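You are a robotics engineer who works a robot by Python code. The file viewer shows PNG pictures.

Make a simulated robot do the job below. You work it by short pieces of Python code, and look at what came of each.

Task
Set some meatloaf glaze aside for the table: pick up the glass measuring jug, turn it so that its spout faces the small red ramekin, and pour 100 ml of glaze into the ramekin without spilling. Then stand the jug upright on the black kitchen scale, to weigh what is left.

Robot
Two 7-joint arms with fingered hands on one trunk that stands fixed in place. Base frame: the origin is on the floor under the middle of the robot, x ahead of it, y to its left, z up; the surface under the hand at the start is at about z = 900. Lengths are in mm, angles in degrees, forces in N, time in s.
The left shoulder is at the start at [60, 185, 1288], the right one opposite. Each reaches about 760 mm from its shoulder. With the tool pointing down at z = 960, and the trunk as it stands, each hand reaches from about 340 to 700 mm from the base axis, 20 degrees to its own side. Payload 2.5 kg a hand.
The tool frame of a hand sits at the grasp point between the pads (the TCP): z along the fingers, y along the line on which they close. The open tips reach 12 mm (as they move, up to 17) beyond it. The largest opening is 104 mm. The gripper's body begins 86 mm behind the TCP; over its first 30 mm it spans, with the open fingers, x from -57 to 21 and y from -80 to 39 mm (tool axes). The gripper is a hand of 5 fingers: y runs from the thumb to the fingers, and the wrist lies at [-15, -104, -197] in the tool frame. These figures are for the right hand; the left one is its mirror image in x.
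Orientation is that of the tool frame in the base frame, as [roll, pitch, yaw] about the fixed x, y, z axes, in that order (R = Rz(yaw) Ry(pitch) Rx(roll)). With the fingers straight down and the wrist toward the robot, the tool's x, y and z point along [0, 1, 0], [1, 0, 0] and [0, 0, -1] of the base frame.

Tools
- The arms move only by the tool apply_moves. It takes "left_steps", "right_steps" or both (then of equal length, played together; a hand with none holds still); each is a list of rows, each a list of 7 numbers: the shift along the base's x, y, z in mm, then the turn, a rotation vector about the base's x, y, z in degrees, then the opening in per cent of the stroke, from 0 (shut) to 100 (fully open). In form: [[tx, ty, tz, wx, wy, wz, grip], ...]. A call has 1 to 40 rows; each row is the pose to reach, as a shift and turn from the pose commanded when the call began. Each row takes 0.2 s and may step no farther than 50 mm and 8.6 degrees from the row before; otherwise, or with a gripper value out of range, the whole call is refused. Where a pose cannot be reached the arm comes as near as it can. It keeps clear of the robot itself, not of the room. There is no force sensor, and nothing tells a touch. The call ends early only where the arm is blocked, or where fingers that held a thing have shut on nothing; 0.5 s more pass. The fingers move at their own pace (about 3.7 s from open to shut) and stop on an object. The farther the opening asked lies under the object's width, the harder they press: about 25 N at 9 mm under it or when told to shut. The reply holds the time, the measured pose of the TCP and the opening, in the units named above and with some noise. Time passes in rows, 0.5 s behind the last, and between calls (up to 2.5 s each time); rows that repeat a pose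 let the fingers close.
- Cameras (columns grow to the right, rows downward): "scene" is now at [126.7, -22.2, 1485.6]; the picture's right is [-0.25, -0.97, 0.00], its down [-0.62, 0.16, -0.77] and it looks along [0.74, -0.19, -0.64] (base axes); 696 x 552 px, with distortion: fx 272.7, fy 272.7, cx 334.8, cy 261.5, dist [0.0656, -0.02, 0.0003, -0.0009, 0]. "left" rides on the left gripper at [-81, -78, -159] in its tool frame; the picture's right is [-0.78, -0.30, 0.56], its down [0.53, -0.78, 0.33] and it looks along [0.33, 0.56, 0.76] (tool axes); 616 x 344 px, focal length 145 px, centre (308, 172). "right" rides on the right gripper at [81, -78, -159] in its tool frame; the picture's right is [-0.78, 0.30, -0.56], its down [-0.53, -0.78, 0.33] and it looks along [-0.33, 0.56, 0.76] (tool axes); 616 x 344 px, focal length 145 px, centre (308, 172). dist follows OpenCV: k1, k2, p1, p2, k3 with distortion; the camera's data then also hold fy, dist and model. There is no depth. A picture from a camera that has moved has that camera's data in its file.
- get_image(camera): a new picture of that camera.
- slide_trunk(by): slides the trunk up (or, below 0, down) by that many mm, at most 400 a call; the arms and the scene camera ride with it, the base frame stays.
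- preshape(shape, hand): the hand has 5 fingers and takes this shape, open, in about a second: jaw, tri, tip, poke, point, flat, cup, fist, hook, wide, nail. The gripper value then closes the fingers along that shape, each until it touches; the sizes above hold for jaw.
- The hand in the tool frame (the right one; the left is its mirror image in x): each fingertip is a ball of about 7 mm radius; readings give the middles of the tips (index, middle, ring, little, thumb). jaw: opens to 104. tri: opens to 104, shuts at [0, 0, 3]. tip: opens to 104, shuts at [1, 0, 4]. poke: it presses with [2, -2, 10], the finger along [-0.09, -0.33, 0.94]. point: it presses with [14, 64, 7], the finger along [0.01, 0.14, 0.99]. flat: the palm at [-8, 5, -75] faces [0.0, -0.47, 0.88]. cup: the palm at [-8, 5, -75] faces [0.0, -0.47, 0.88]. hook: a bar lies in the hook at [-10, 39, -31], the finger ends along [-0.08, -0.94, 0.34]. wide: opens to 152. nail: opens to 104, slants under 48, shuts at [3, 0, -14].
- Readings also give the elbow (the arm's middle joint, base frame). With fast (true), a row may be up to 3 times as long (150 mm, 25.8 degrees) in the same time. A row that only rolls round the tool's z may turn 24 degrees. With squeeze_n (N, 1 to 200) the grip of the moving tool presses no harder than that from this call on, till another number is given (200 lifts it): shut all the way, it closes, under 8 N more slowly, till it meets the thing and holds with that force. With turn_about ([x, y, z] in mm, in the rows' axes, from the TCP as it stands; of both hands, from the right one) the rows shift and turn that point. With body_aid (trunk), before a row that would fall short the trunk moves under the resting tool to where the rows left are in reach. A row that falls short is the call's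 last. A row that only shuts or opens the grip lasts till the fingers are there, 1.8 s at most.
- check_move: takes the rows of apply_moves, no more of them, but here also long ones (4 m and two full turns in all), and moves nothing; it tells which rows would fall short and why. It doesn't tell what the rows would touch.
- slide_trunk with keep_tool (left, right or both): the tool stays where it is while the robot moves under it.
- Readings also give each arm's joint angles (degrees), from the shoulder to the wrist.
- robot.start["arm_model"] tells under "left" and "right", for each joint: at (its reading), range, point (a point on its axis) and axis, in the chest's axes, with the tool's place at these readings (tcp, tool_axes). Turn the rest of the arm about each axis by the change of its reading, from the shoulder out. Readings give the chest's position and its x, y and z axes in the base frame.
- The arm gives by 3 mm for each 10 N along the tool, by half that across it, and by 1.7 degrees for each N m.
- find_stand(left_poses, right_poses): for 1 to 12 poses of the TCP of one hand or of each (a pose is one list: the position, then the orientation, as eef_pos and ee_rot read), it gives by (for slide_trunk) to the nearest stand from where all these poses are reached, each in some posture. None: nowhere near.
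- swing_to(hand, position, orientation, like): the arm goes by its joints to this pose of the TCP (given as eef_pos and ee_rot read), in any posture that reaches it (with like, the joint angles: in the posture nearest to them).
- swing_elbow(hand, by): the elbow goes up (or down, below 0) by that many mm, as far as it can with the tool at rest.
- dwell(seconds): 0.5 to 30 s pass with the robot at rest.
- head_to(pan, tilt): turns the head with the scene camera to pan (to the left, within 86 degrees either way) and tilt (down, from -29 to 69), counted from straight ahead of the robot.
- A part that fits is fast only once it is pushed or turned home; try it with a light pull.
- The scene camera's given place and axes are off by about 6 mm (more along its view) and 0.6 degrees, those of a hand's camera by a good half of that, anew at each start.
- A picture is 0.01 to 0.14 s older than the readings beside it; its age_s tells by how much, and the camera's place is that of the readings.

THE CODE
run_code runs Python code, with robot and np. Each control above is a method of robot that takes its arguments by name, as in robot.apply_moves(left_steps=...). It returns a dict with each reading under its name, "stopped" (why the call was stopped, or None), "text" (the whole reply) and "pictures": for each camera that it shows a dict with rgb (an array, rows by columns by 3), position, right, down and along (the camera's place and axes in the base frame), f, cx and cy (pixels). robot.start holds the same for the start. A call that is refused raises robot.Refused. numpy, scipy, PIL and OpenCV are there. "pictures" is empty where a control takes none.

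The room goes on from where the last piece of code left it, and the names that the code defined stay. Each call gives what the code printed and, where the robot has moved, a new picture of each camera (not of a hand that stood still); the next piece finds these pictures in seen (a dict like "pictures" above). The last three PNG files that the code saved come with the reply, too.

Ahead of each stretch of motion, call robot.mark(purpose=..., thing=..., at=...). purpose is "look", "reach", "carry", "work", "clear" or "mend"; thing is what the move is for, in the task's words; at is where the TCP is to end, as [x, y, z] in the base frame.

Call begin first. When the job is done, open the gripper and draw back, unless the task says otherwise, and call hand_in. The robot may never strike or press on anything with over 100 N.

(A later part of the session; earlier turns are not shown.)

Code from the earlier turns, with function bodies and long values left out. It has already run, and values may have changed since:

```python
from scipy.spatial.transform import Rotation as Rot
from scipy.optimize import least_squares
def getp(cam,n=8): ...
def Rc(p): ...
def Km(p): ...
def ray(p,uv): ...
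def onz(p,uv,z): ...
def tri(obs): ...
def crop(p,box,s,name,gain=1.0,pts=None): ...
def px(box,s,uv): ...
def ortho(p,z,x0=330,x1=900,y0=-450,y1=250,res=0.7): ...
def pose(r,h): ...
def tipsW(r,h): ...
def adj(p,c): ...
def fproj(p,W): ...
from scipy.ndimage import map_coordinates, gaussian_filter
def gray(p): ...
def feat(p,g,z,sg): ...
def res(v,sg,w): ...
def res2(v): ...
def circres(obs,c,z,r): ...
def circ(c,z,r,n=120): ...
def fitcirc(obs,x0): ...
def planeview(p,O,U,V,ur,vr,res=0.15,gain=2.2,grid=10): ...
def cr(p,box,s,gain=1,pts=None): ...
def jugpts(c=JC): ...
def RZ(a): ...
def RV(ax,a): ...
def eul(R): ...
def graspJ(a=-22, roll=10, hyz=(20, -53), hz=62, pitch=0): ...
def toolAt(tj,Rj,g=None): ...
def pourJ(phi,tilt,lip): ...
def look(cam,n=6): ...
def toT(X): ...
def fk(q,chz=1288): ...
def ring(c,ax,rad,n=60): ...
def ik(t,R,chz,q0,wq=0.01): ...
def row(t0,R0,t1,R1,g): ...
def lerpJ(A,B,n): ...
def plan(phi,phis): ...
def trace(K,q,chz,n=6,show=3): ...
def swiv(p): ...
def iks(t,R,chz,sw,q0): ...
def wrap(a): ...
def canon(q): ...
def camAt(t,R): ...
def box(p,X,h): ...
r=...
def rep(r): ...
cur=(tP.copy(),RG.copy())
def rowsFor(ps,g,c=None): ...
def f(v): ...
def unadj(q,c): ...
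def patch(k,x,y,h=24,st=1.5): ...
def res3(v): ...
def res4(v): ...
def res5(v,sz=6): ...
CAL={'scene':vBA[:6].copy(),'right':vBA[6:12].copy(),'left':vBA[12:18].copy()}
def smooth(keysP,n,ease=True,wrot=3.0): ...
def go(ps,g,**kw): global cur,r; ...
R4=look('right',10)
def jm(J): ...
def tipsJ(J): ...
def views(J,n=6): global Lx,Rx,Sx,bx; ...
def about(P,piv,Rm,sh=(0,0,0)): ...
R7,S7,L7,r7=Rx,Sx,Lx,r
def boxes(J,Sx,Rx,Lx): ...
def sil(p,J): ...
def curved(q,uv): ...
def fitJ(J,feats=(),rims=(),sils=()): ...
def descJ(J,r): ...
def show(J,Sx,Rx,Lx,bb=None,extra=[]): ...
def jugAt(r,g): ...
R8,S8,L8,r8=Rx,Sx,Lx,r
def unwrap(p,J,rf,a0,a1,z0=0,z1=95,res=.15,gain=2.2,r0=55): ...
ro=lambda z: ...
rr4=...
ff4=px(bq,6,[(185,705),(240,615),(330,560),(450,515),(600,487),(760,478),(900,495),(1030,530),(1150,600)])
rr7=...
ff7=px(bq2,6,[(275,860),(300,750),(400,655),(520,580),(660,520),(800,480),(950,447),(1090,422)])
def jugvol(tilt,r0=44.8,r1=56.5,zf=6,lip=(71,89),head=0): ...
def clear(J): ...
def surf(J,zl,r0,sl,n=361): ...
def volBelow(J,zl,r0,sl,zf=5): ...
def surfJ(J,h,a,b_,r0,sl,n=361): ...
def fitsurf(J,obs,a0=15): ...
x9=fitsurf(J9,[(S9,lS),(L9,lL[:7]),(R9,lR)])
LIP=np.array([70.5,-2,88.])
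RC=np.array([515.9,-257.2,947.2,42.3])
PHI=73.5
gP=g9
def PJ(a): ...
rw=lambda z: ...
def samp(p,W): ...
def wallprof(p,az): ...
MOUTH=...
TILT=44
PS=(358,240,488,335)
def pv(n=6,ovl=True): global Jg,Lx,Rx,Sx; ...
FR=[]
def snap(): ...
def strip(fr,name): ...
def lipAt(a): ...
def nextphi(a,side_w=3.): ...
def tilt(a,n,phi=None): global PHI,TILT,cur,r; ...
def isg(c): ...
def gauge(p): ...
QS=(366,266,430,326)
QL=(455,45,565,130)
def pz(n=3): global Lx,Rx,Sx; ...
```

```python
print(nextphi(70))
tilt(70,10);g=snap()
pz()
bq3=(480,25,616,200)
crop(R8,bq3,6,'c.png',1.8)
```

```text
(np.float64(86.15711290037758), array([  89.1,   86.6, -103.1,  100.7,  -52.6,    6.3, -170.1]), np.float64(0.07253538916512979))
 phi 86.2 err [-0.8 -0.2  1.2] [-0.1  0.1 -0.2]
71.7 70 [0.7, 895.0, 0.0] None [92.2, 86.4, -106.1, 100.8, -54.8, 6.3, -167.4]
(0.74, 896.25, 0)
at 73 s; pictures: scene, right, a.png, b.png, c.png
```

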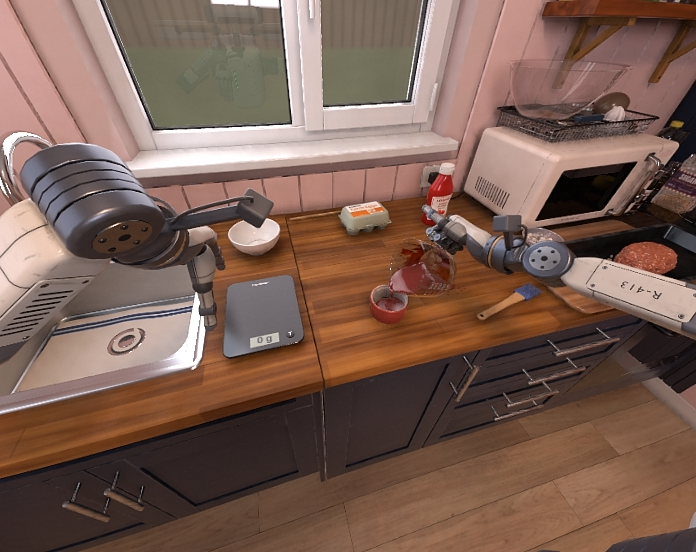

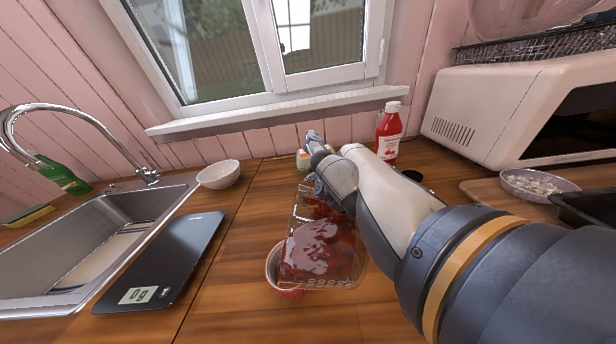

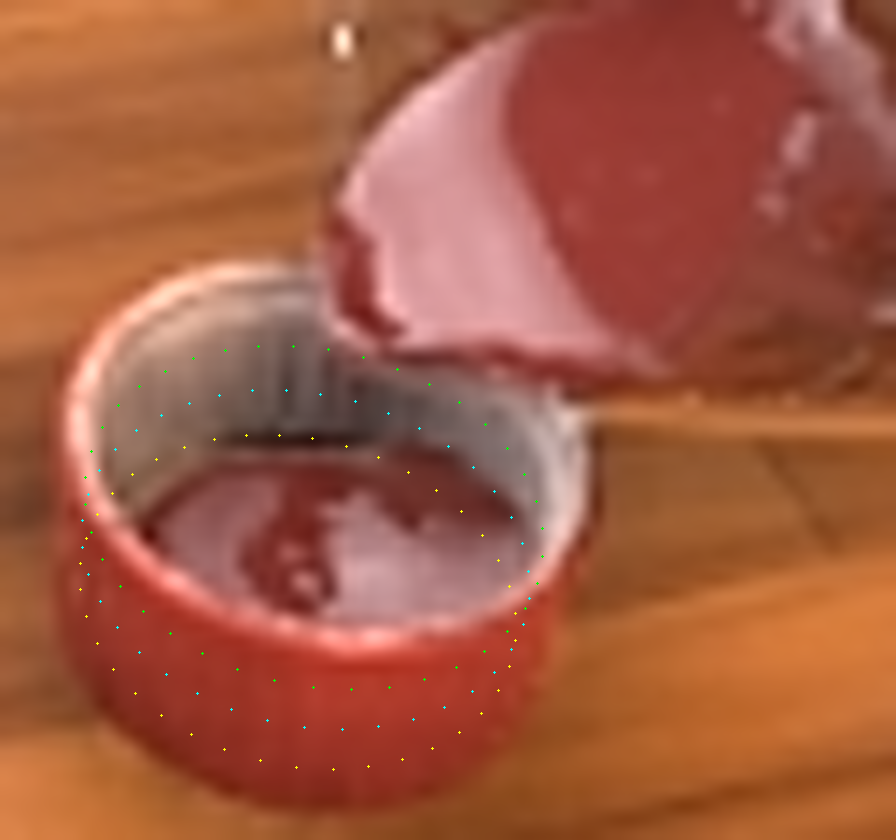

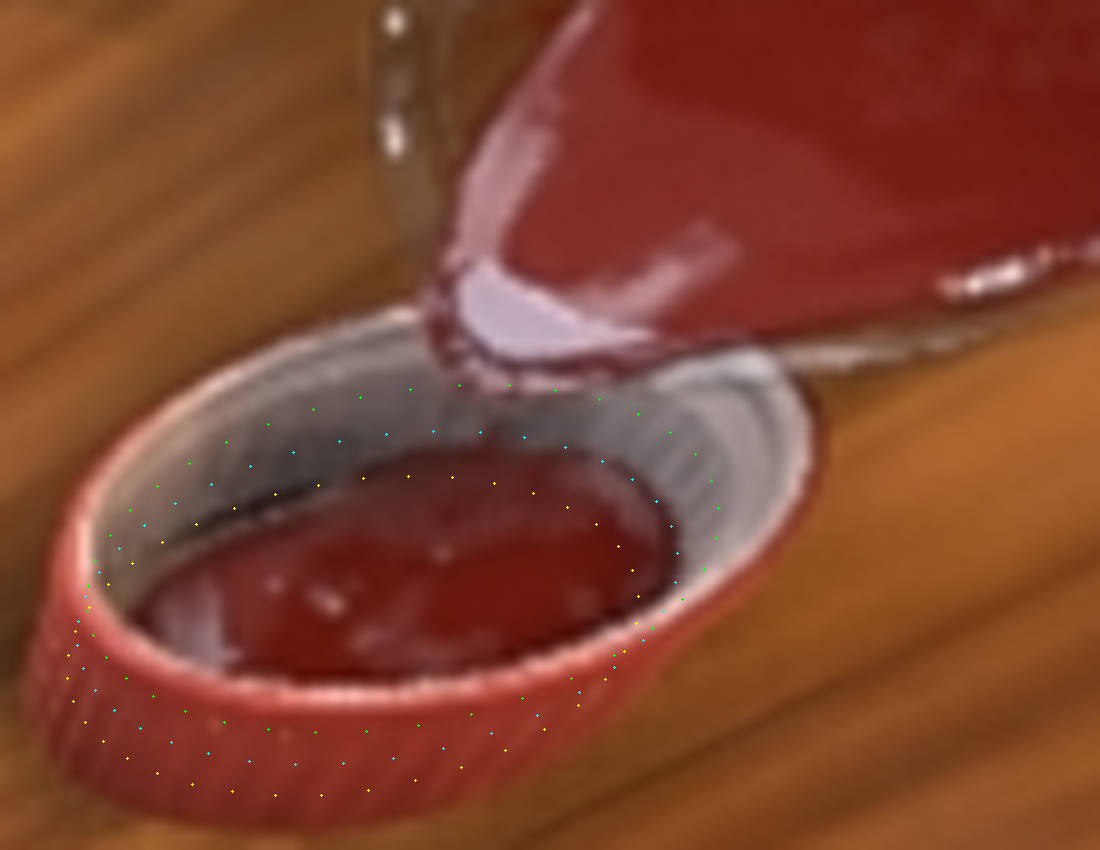

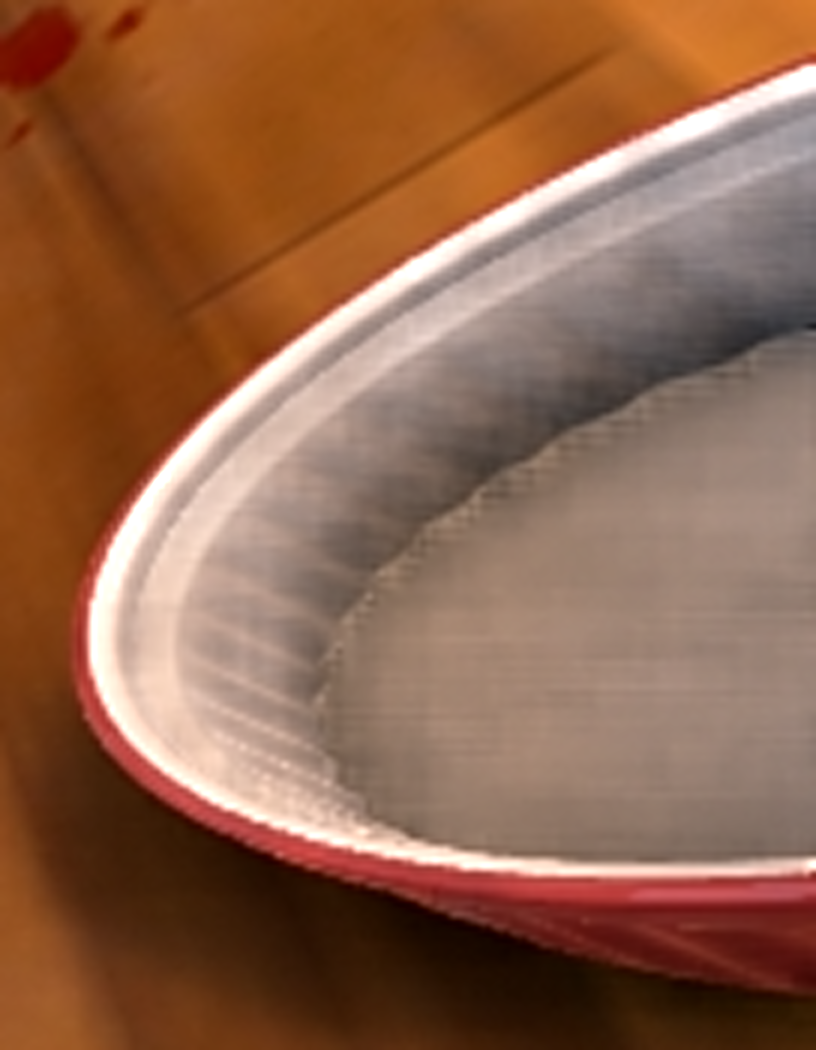

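```python
g=snap()
def lipAt(a): return np.array([RC[0]+3,RC[1]+1.5,np.interp(a,[15,24,35,42,50,60,70,85],[1034,1018,1000,990,982,974,970,967])])
print(nextphi(75),clear(pourJ(91,75,lipAt(75))))
tilt(75,10);g=snap()
pz()
rr8=px(bq3,6,[(90,630),(110,540),(190,435),(320,325),(480,222),(650,135),(800,67),(110,730),(200,805),(350,852),(550,878),(780,875)])
ff8=px(bq3,6,[(322,700),(345,620),(420,530),(520,465),(650,392),(790,335),(335,770),(375,825)])
obs=[(R4,rr4,ff4),(R7,rr7,ff7),(R8,rr8,ff8)]
def fr(v):
    e=[]
    for i,(p,a,b_) in enumerate(obs):
        q=dict(p);q['position']=p['position']+v[6+3*i:9+3*i]-10
        e+=[circres([(q,a)],v[:2],v[5],v[2])/.5,circres([(q,b_)],v[:2],v[3],v[4])/.7,(v[6+3*i:9+3*i]-10)/1.5]
    return np.concatenate(e+[[(v[5]-947.2)/1.5,(v[2]-42.5)/.4]])
o=least_squares(fr,[517,-258,42,908,36,946]+[10]*9,diff_step=1e-4);print(np.round(o.x,1),np.std(o.fun),np.round(np.sqrt(np.diag(np.linalg.inv(o.jac.T@o.jac)))[:6],2))
```

```text
71.7 70 [0.84, 905.5, 0.0] None [92.2, 86.4, -106.1, 100.8, -54.8, 6.3, -167.4]
(np.float64(90.61018442916257), array([  93.9,   83.5, -105.6,   99.5,  -60.4,   10.3, -166.1]), np.float64(0.042039670377827215)) (17, 65)
 phi 90.6 err [ 0.1 -0.6  0. ] [-0.1  0.1  0.1]
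77.6 75 [0.9, 914.5, 27.0] None [94.5, 83.7, -105.9, 99.7, -61.2, 10.5, -165.4]
(0.92, 916.25, 34)
[ 516.5 -257.9   42.5  908.8   37.7  947.1   11.    10.     9.8    9.1   10.    10.8    9.9   10.     9.6] 0.9644056127304684 [0.87 1.18 0.32 1.37 0.4  1.07]
at 78 s; pictures: scene, right, a.png, b.png, c.png
```

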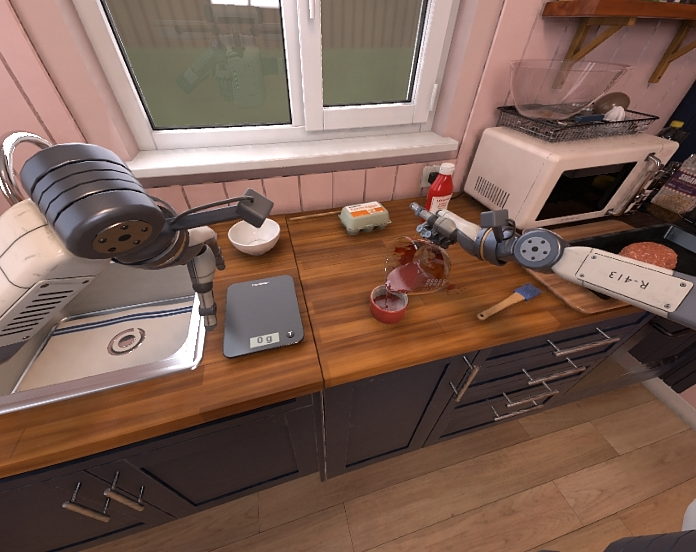

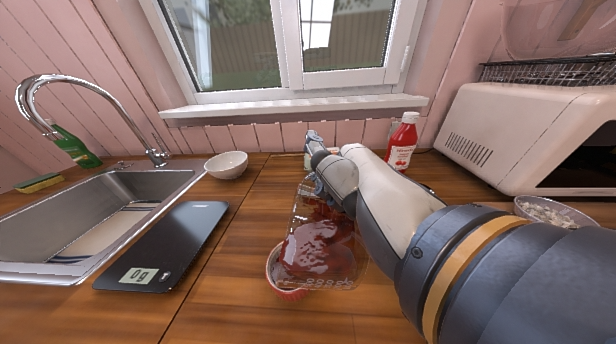

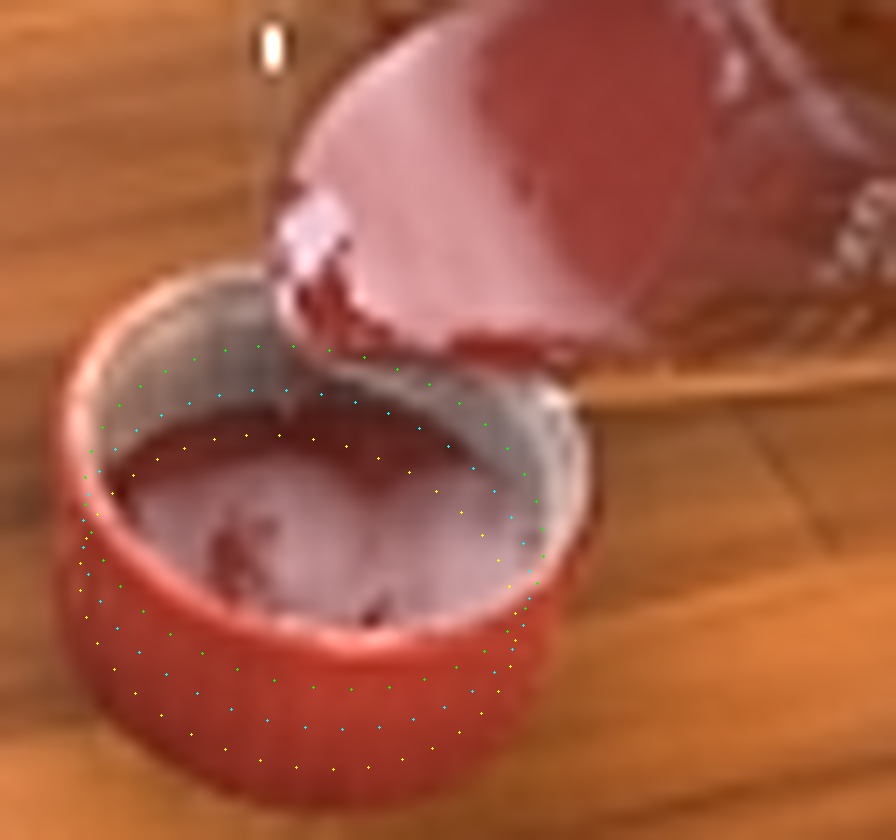

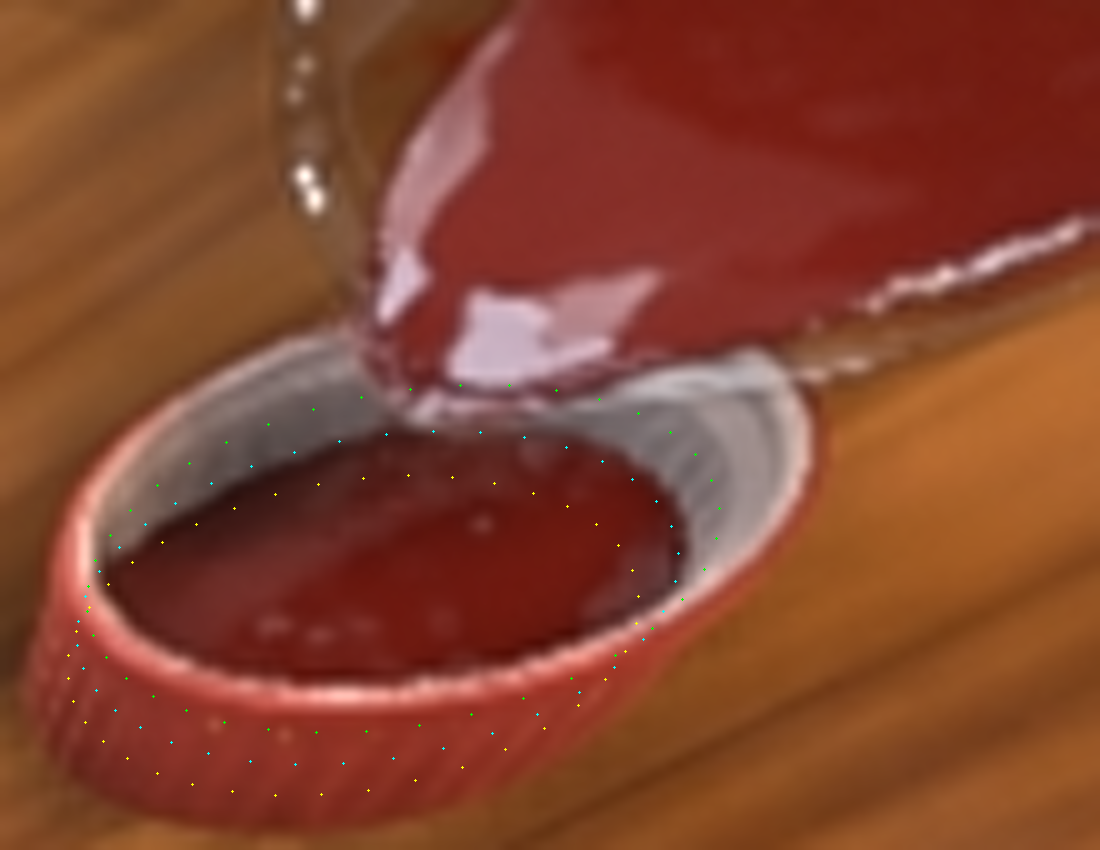

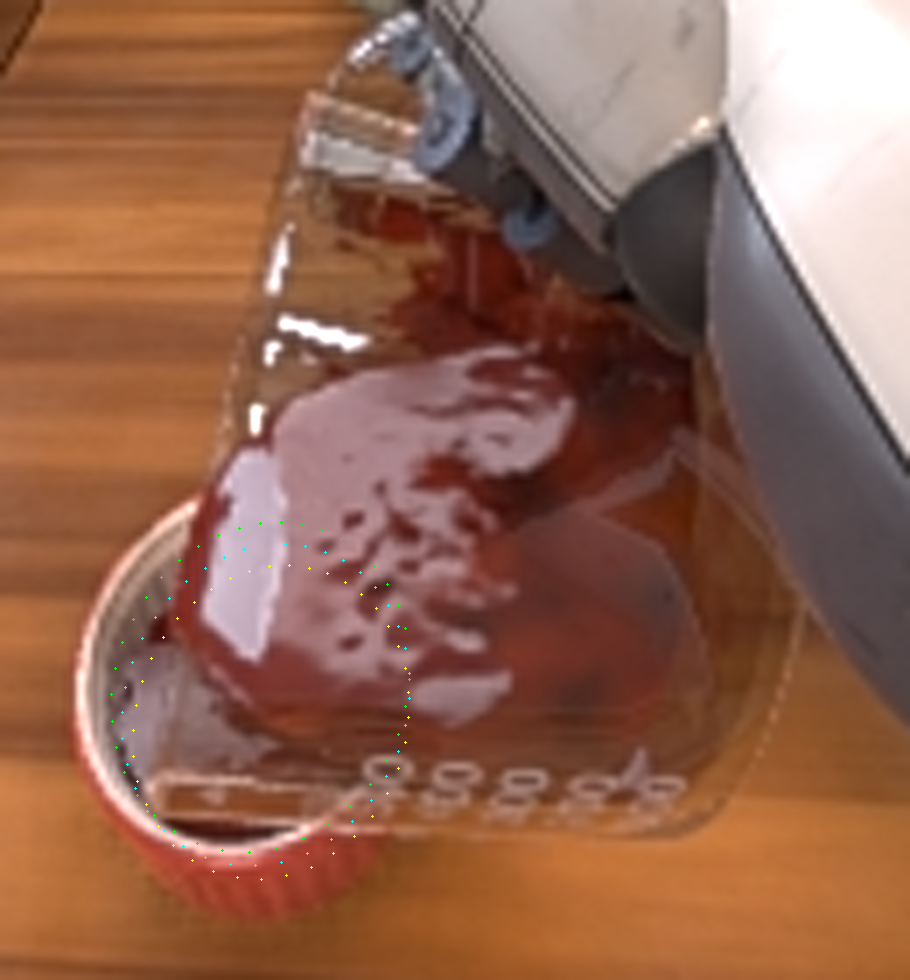

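```python
RCc={'scene':np.array([516.1,-257.25]),'left':np.array([515.15,-256.55])}
rw=lambda z:37.7+(z-908.8)*0.045
def edge(p,cam,az):
    c0=RCc.get(cam,RC[:2]);zs=np.arange(904,942,.25);acc=0
    for da in (-3,0,3):
        a=np.radians(az+da);acc=acc+samp(p,np.c_[c0[0]+rw(zs)*np.cos(a),c0[1]+rw(zs)*np.sin(a),zs])/3
    k=isg(acc);G_=acc[:,1]
    if not k[:8].any(): return np.nan
    j=[i for i in range(4,len(zs)-10) if not k[i:i+10].any()]
    if not j: return np.nan
    i=j[0];lo=max(0,i-20);m=lo+np.argmin(G_[lo:i+1]);hi=min(len(zs)-1,i+6)
    if G_[hi]-G_[m]<10: return zs[i]-1
    return zs[m+np.argmax(G_[m:hi+1]>(G_[m]+G_[hi])/2)]
AS=np.arange(-90,61,15);AL=np.arange(-125,11,15)
def levels(s,l): return np.array([edge(s,'scene',a) for a in AS]),np.array([edge(l,'left',a) for a in AL])
print(AS,AL)
a,b_=levels(Sx,Lx);print(np.round(a-900,1),np.round(b_-900,1))
pz(2)
a,b_=levels(Sx,Lx);print(np.round(a-900,1),np.round(b_-900,1))
```

```text
[-90 -75 -60 -45 -30 -15   0  15  30  45  60] [-125 -110  -95  -80  -65  -50  -35  -20   -5   10]
[35.2 19.2 22.2 21.8 23.2 15.2 15.2 15.2 15.  18.  24.2] [22.8 23.  23.2  nan 32.8  nan 19.2 17.  14.8 14.5]
(0.96, 922.0, 61)
[36.  30.5 23.2 22.2 24.  22.2 21.8 20.2 22.2 21.5 25.5] [25.5 24.2 24.5  nan  nan  nan 24.  21.  21.5 21. ]
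at 81 s; pictures: a.png, b.png, c.png
```

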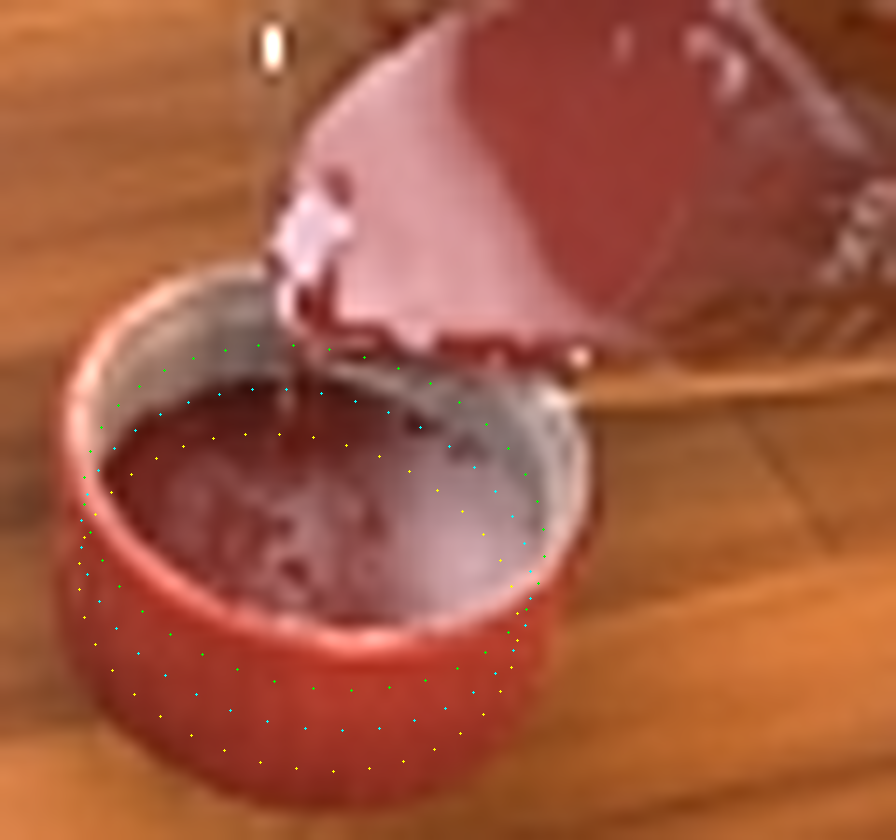

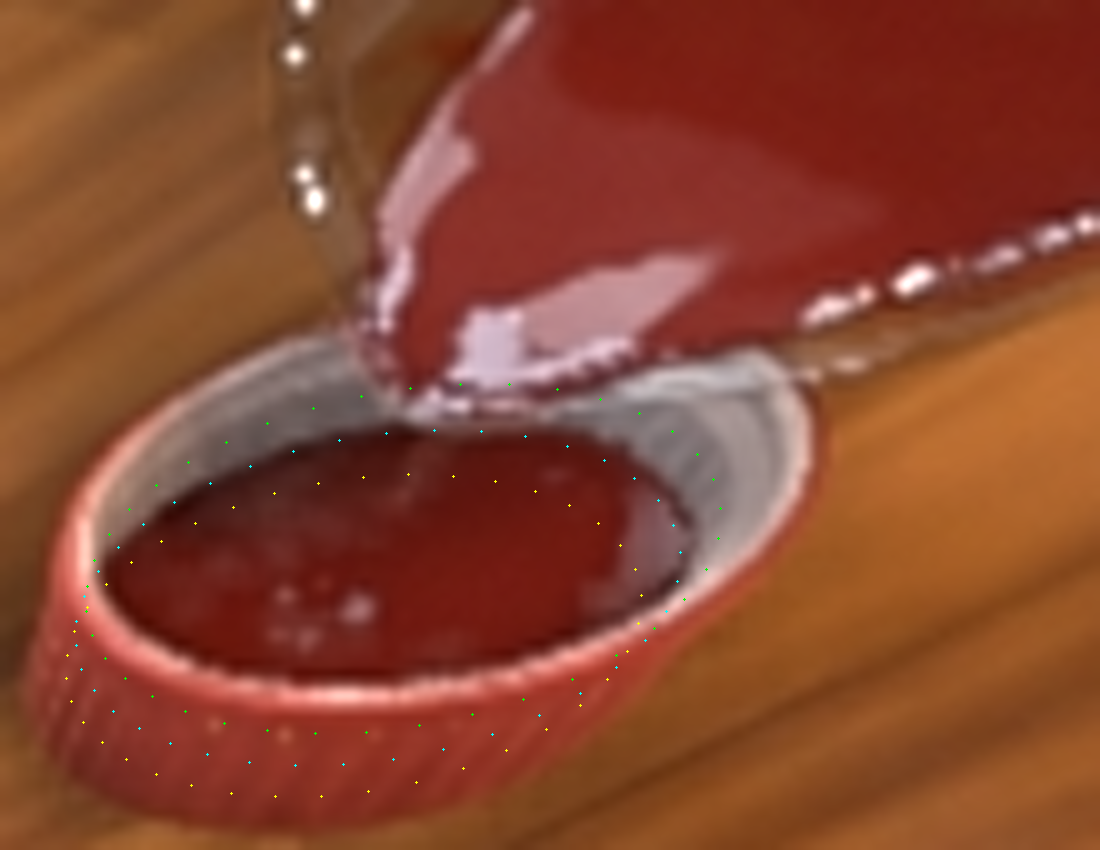

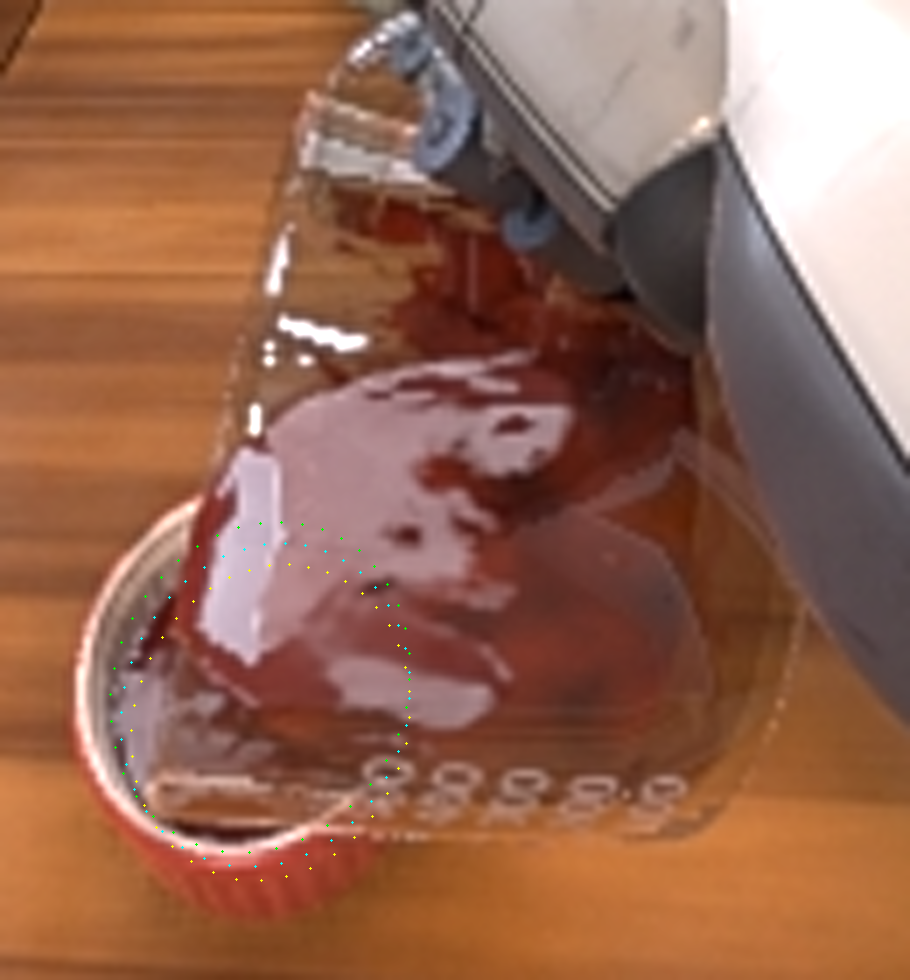

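```python
def lev():
    s=adj(robot.get_image(camera='scene')['pictures']['scene'],CAL['scene']);l=adj(robot.get_image(camera='left')['pictures']['left'],CAL['left'])
    A=np.nanmedian([edge(s,'scene',a) for a in (0,15,30,45)]+[edge(l,'left',a) for a in (-20,-5,10)]);B=np.nanmedian([edge(l,'left',a) for a in (-125,-115,-105)])
    if not np.isfinite(B) or not (-1<B-A<5): B=A+2.5
    m=(A+2*B)/3-900;FR.append((r['time'],TILT,s,l,m));print(r['time'],TILT,round(A-900,1),round(B-900,1),round(m,1));return m
def back():
    global cur,r,TILT,PHI
    aa=np.linspace(TILT,42,11)[1:];ph=np.interp(aa,[42,59,65,70,TILT],[58,74,80.9,86.2,PHI])
    ps=[toolAt(*pourJ(p_,a,lipAt(a)),gP) for a,p_ in zip(aa,ph)]
    r=robot.apply_moves(right_steps=rowsFor(ps,0));cur=ps[-1];TILT=42;PHI=58
print([clear(pourJ(60,a,lipAt(a))) for a in (42,50,60)])
hist=[]
for i in range(14):
    m=lev();hist.append(m)
    if not m<28.4: break
    if i>=1 and hist[-1]-hist[-2]<.45 and TILT<82: tilt(TILT+1,2)
    else: r=robot.dwell(seconds=.6)
back();rep(r);t,R=pose(r,'right');print(t-cur[0],np.degrees(Rot.from_matrix(R@cur[1].T).as_rotvec()))
lev();pz(4)
a,b_=levels(Sx,Lx);print(np.round(a-900,1),np.round(b_-900,1))
```

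```text
[(8, 39), (11, 42), (13, 48)]
77.6 75 23.8 25.5 24.9
84.7 75 24.0 25.2 24.8
 phi 91.3 err [ 0.  -0.1 -0.3] [ 0.1  0.3 -0.2]
85.6 76 24.8 25.0 24.9
 phi 91.7 err [-0.7  0.6  1. ] [-0.3  0.1 -0.2]
86.5 77 25.0 25.2 25.2
 phi 91.9 err [ 0.2 -1.4 -1.6] [0.2 0.2 0. ]
87.6 78 25.0 24.5 24.7
 phi 93.0 err [-1.2 -0.6 -0.2] [-0.2  0.  -0.1]
88.6 79 26.0 26.2 26.2
89.4 79 26.2 26.0 26.1
 phi 93.6 err [-2.  -1.1 -0.3] [ 0.3  0.4 -0.2]
90.2 80 26.2 26.0 26.1
 phi 94.3 err [ 0.9  0.2 -1.3] [-0.2  0.1  0.1]
91.1 81 26.8 26.5 26.6
91.9 81 26.8 26.2 26.4
 phi 95.0 err [-0.2 -2.3  0.1] [ 0.  -0.1 -0.3]
92.8 82 27.5 27.0 27.2
93.6 82 28.2 27.5 27.8
94.4 82 28.2 27.5 27.8
95.2 82 28.5 28.0 28.2
t 99.9 stopped None
right_eef_pos [484.2, -343.2, 1064.6]
right_ee_rot [153.3, -75.5, 60.6]
right_width 0.0
right_fingertips [[8.3, -1.1, -65.1], [-9.9, -2.8, -68.8], [-27.6, -5.9, -74.3], [-44.9, -2.8, -69.5], [38.9, 53.2, -43.4]]
right_joint angles [95.9, 94.7, -129.6, 118.0, -48.6, -37.8, -152.1]
right_elbow [55.0, -455.7, 1215.9]
chest position [-0.8, -0.5, 1228.5]
[ 2.48946037 -0.39874374 -1.86165709] [-0.1931899   0.17825061 -0.12355675]
99.9 42 28.2 30.8 29.9
(0.98, 929.0, 94)
[27.  27.8 30.  30.5 29.8 29.2 29.8 28.8 28.  25.5 25.8] [23.2 25.  28.  28.8 28.5 28.2 28.8 28.2 28.8 27.5]
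at 101 s; pictures: scene, right, a.png, b.png, c.png
```

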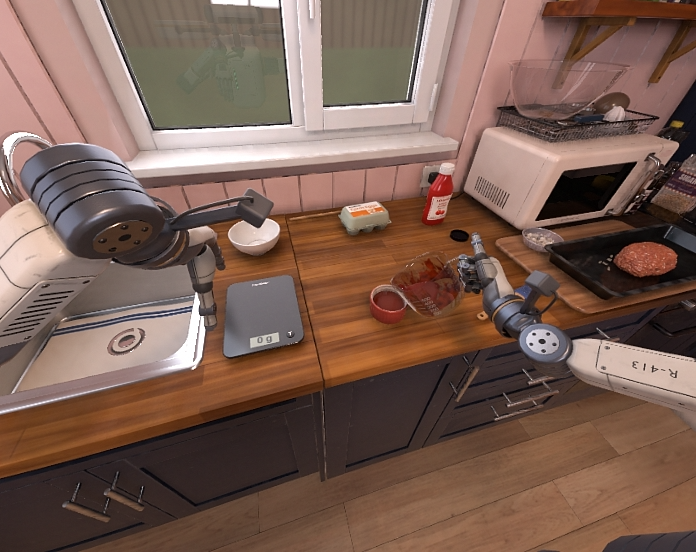

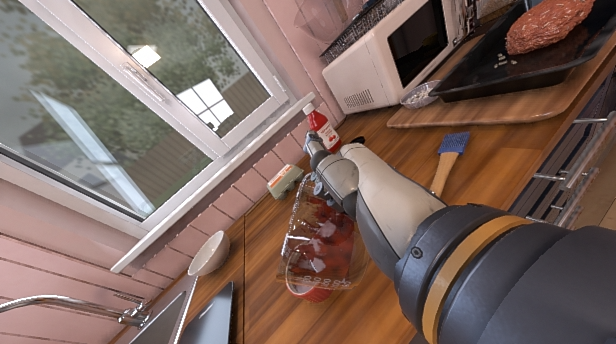

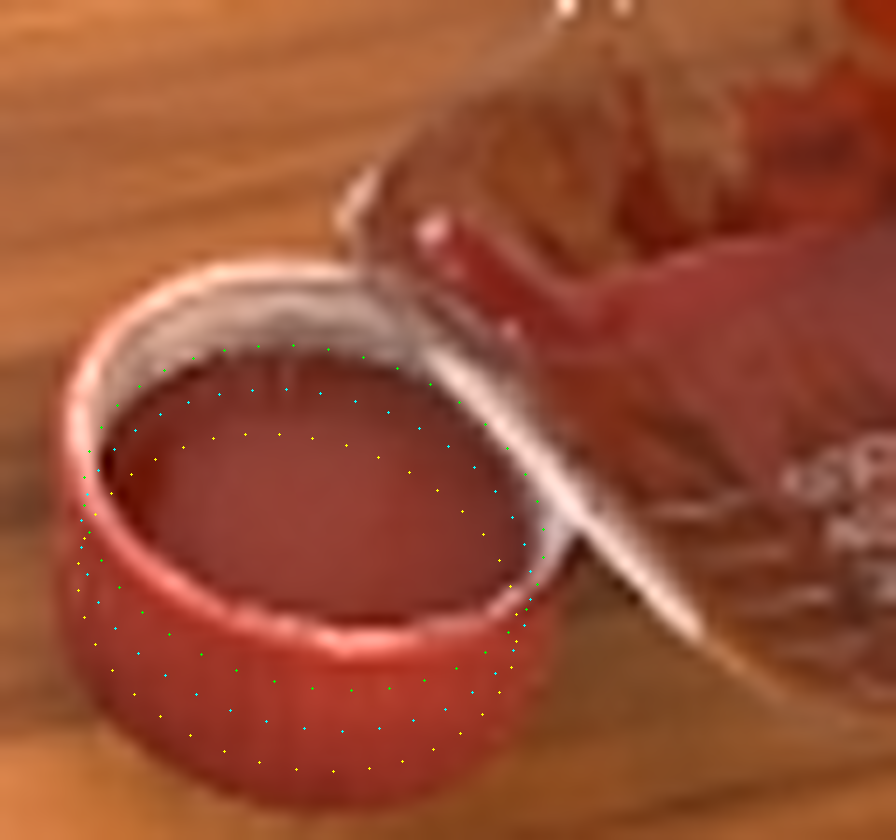

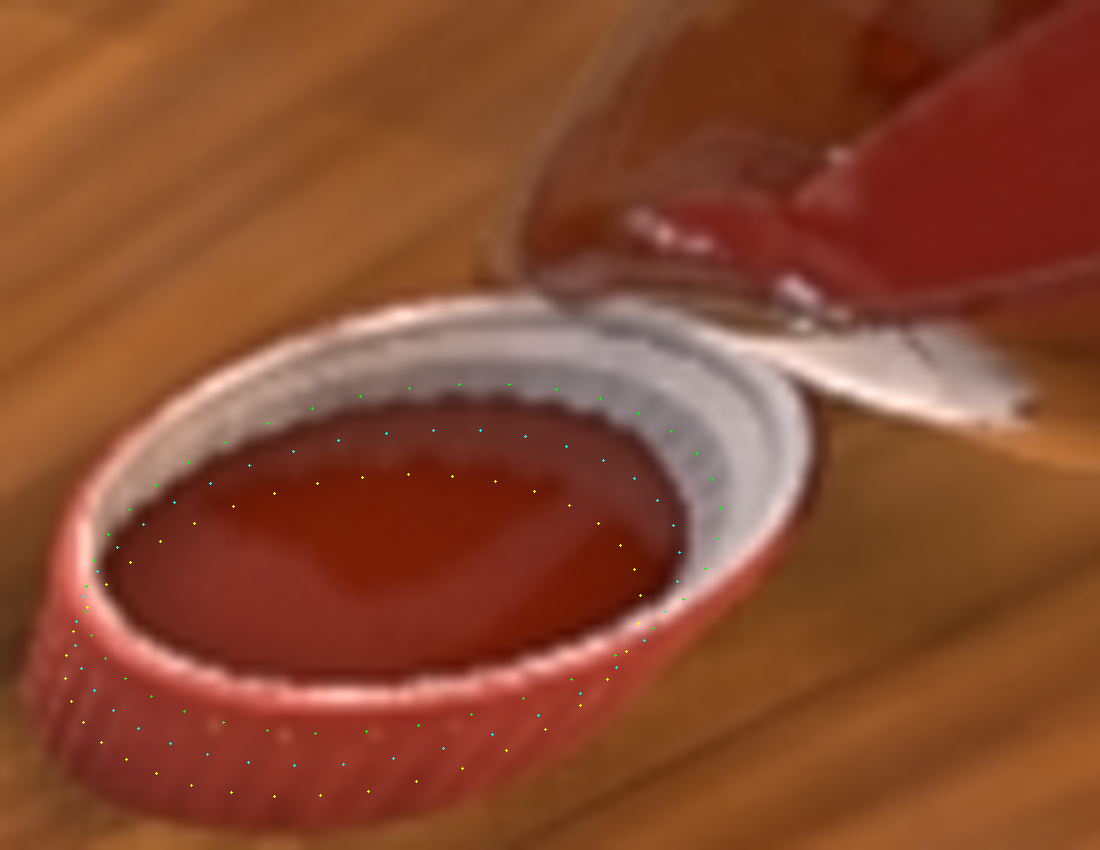

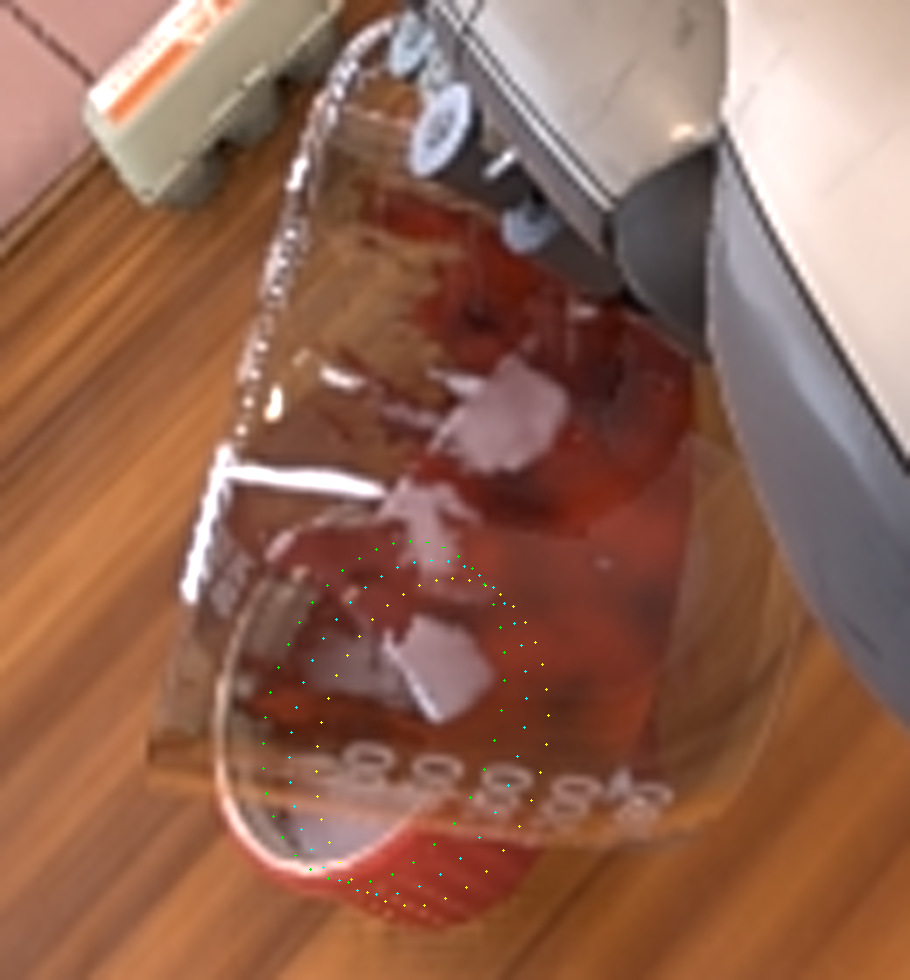

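```python
S10,L10,R10,r10=look('scene',12),look('left',12),look('right',10),r
def edgepts(p,z,c0,azs,r0,r1,mode):
    out=[];rr=np.arange(r0,r1,.1)
    for az in azs:
        a=np.radians(az);W=np.c_[c0[0]+rr*np.cos(a),c0[1]+rr*np.sin(a),np.full(rr.size,z)]
        G_=gaussian_filter(samp(p,W)[:,1],4)
        i=np.argmax(np.gradient(G_)) if mode=='up' else np.argmin(np.gradient(G_))
        out.append(fproj(p,W[i])[0])
    return np.array(out)
for p,cam,azs in [(S10,'scene',np.r_[-100:-70:5,-25:65:5]),(L10,'left',np.arange(-135,25,5))]:
    rim=edgepts(p,947.2,RCc[cam],np.r_[0:250:8],40,46,'down')
    o=least_squares(lambda v:circres([(p,rim)],v[:2],947.2,v[2]),[516,-257,42],diff_step=1e-4,loss='soft_l1',f_scale=.3);c0=o.x[:2];print(cam,'rim',o.x,np.std(o.fun))
    e=edgepts(p,930.5,c0,azs,33,40,'up')
    o=least_squares(lambda v:circres([(p,e)],c0,v[0],v[1]),[930,37],diff_step=1e-4,loss='soft_l1',f_scale=.3);print(' liq',o.x,np.std(o.fun))
    crop(p,QS if cam=='scene' else QL,14 if cam=='scene' else 10,'/tmp/x.bmp' if cam=='scene' else 'b.png',1.3,[(circ(c0,o.x[0],o.x[1],70),(0,255,0))])
crop(S10,PS,9,'a.png',1.4,jm(jugAt(r,gP)));bR10=(255,160,405,310);crop(R10,bR10,7,'c.png',1.4,jm(jugAt(r,gP)))
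```

```text
scene rim [ 515.47219495 -256.82246306   43.18113444] 0.33230047368142573
 liq [932.04840201  37.35409001] 0.21562465514809748
left rim [ 515.74587878 -255.40752542   42.7952624 ] 0.3878754366618158
 liq [932.67970011  36.03543312] 0.3018776760660502
at 106 s; pictures: b.png, a.png, c.png
```

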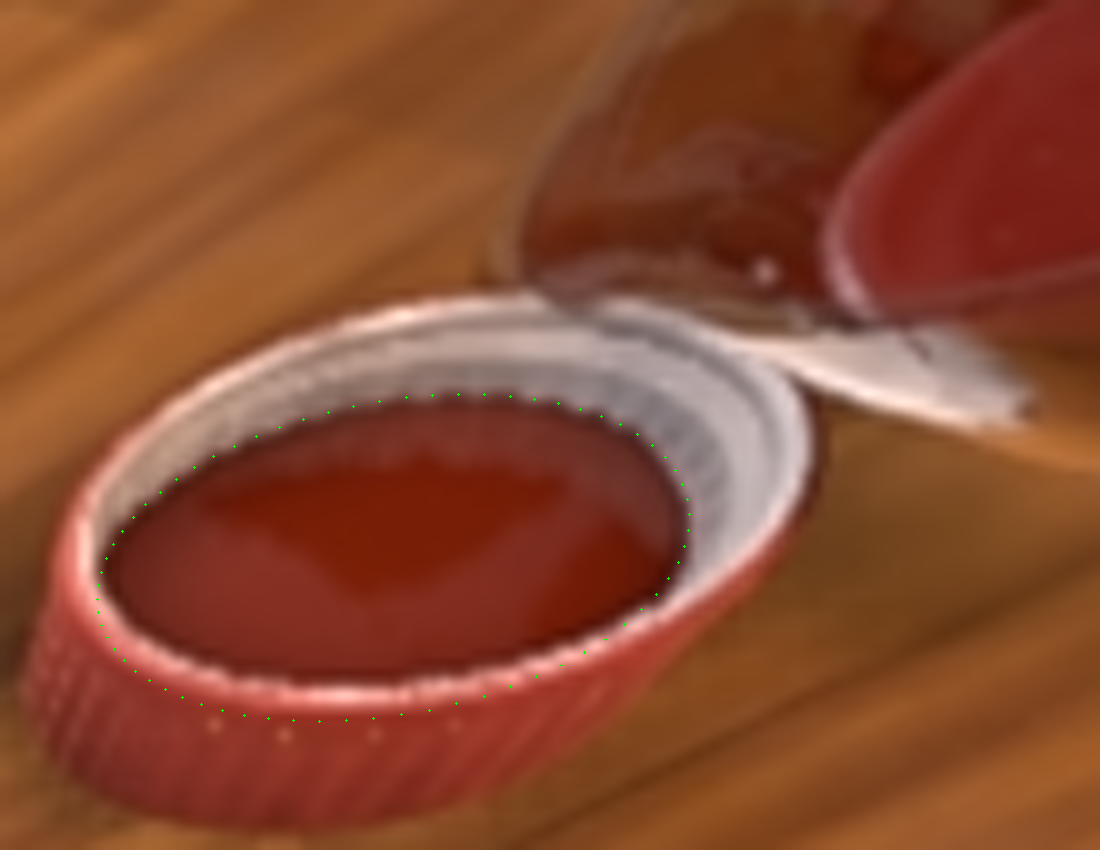

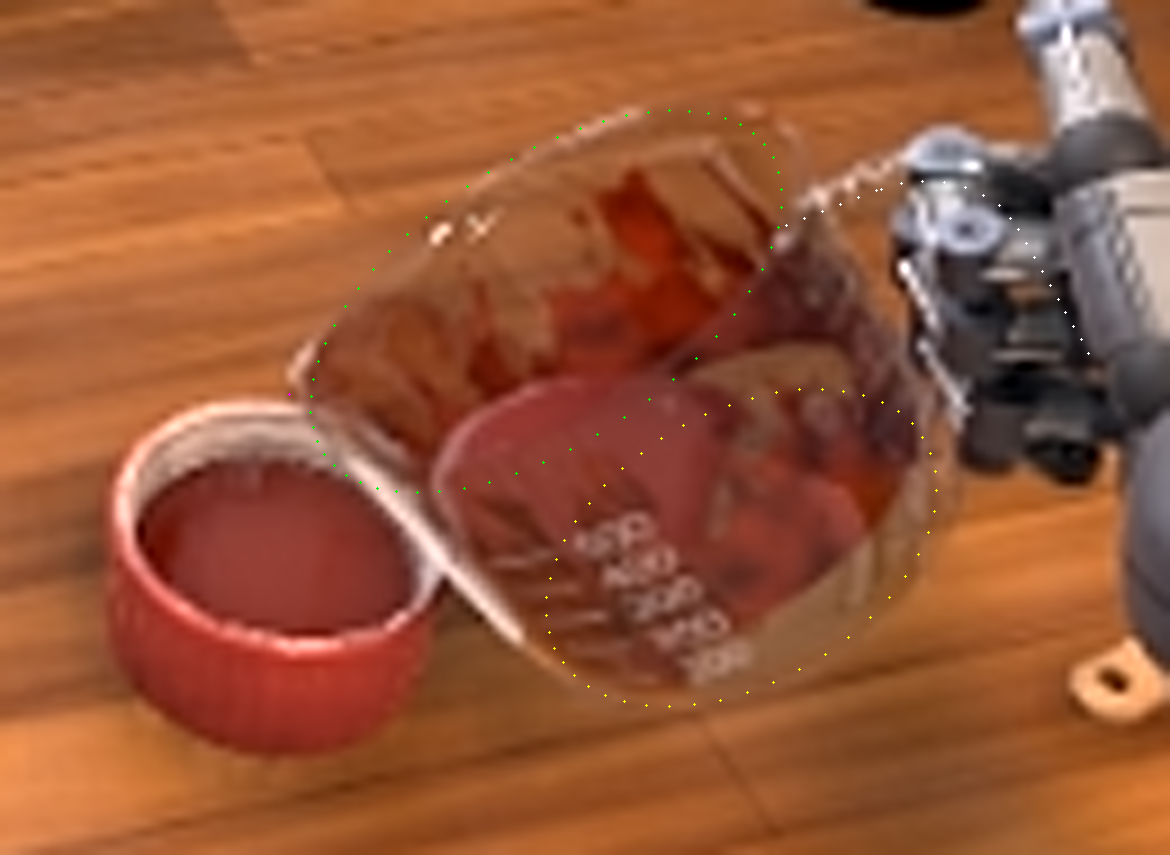

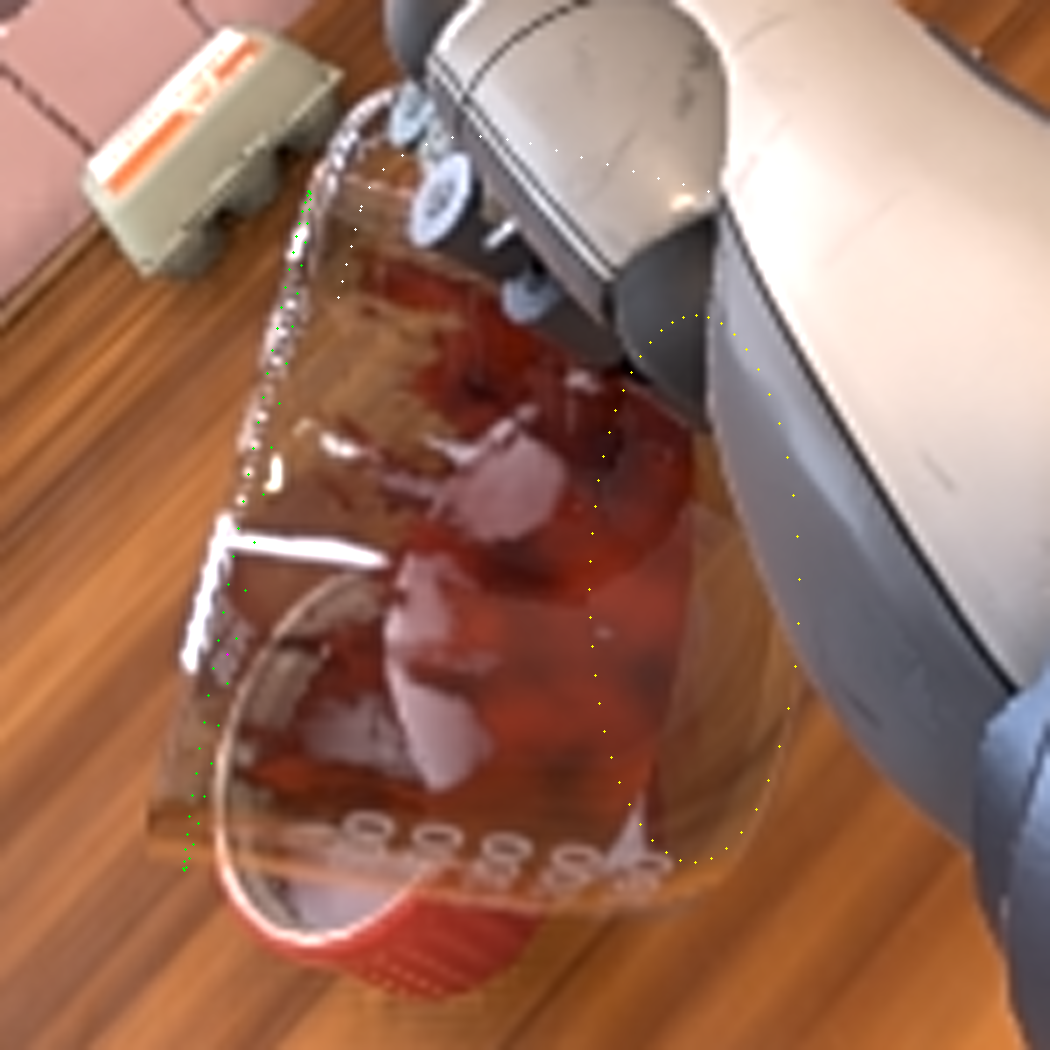

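```python
J10=fitJ(jugAt(r,gP),[(R10,n,px(bR10,7,a)) for n,a in [('F3',(322,420)),('F6',(245,770)),('F4',(365,255))]]+[(S10,'F3',px(PS,9,(478,283))),(S10,'F4',px(PS,9,(635,172))),(S10,'F5',px(PS,9,(805,205)))],
 [(R10,px(bR10,7,[(225,535),(192,655),(152,820),(340,180)])),(S10,px(PS,9,[(440,235),(520,168),(620,120),(750,108),(793,135),(785,240),(670,372)])),(L10,px(QL,10,[(600,70),(1000,292),(1090,266)]))],
 [(R10,px(bR10,7,[(795,740),(760,850),(700,908),(560,915),(400,895),(200,862)])),(S10,px(PS,9,[(420,545),(520,645),(600,695),(680,708),(780,685),(880,625),(945,540),(960,470),(870,285)])),(L10,px(QL,10,[(900,402),(1020,445),(1090,470)]))])
g10=descJ(J10,r10);print(clear(J10))
fr_=px(bR10,7,[(410,560),(388,630),(400,720),(430,785)]);frS=px(PS,9,[(435,480),(460,425),(530,385),(620,372)]);frL=px(QL,10,[(825,250),(860,165),(960,75),(850,305)])
xs=fitsurf(J10,[(R10,fr_),(S10,frS),(L10,frL)],40)
def volJ(h,a,b_,r0=49.4,sl=.11,zf=5):
    zs=np.linspace(zf,90,300);rr=r0+sl*zs;k=np.hypot(np.tan(np.radians(a)),np.tan(np.radians(b_)))+1e-6
    q=np.clip((zs-h)/k/rr,-1,1);return np.trapezoid(rr**2*(np.arccos(q)-q*np.sqrt(1-q*q)),zs)/1000
print(volJ(*x9[:3]),volJ(*xs[:3]))
ov=jm(J10)+[(surfJ(J10,*xs,.11,100),(0,255,255))]
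crop(S10,PS,9,'a.png',1.4,ov);crop(R10,bR10,7,'c.png',1.4,ov)
strip([FR[-8],FR[-6],FR[-4],FR[-2],FR[-1]],'b.png')
```

```text
rms 0.92 sd [0.6 0.5 0.7 0.9 0.9 1.1]
jug pos [ 455.1 -345.4  971.9] az 54.5 tilt 39.8 side 3.5 lowest 940.4 lip [ 521.9 -257.3  994.3]
 rel. to grasp [ 7.9 31.3  1. ]
 handle x,s,n [[7.0, 13.0, 59.0], [15.0, 12.0, 41.0], [17.0, 11.0, 28.0], [3.0, 8.0, 15.0], [-16.0, 6.0, 8.0], [-31.0, 4.0, 2.0]]
 tips in jug [[-103.0, 9.0, 64.0], [-97.0, 10.0, 46.0], [-93.0, 14.0, 28.0], [-83.0, 8.0, 14.0], [-118.0, -47.0, 96.0]]
(9, 41)
[ 9.  35.1 -7.3 49.3] 0.36
200.78412056127985 84.08191327632933
at 106 s; pictures: a.png, c.png, b.png
```

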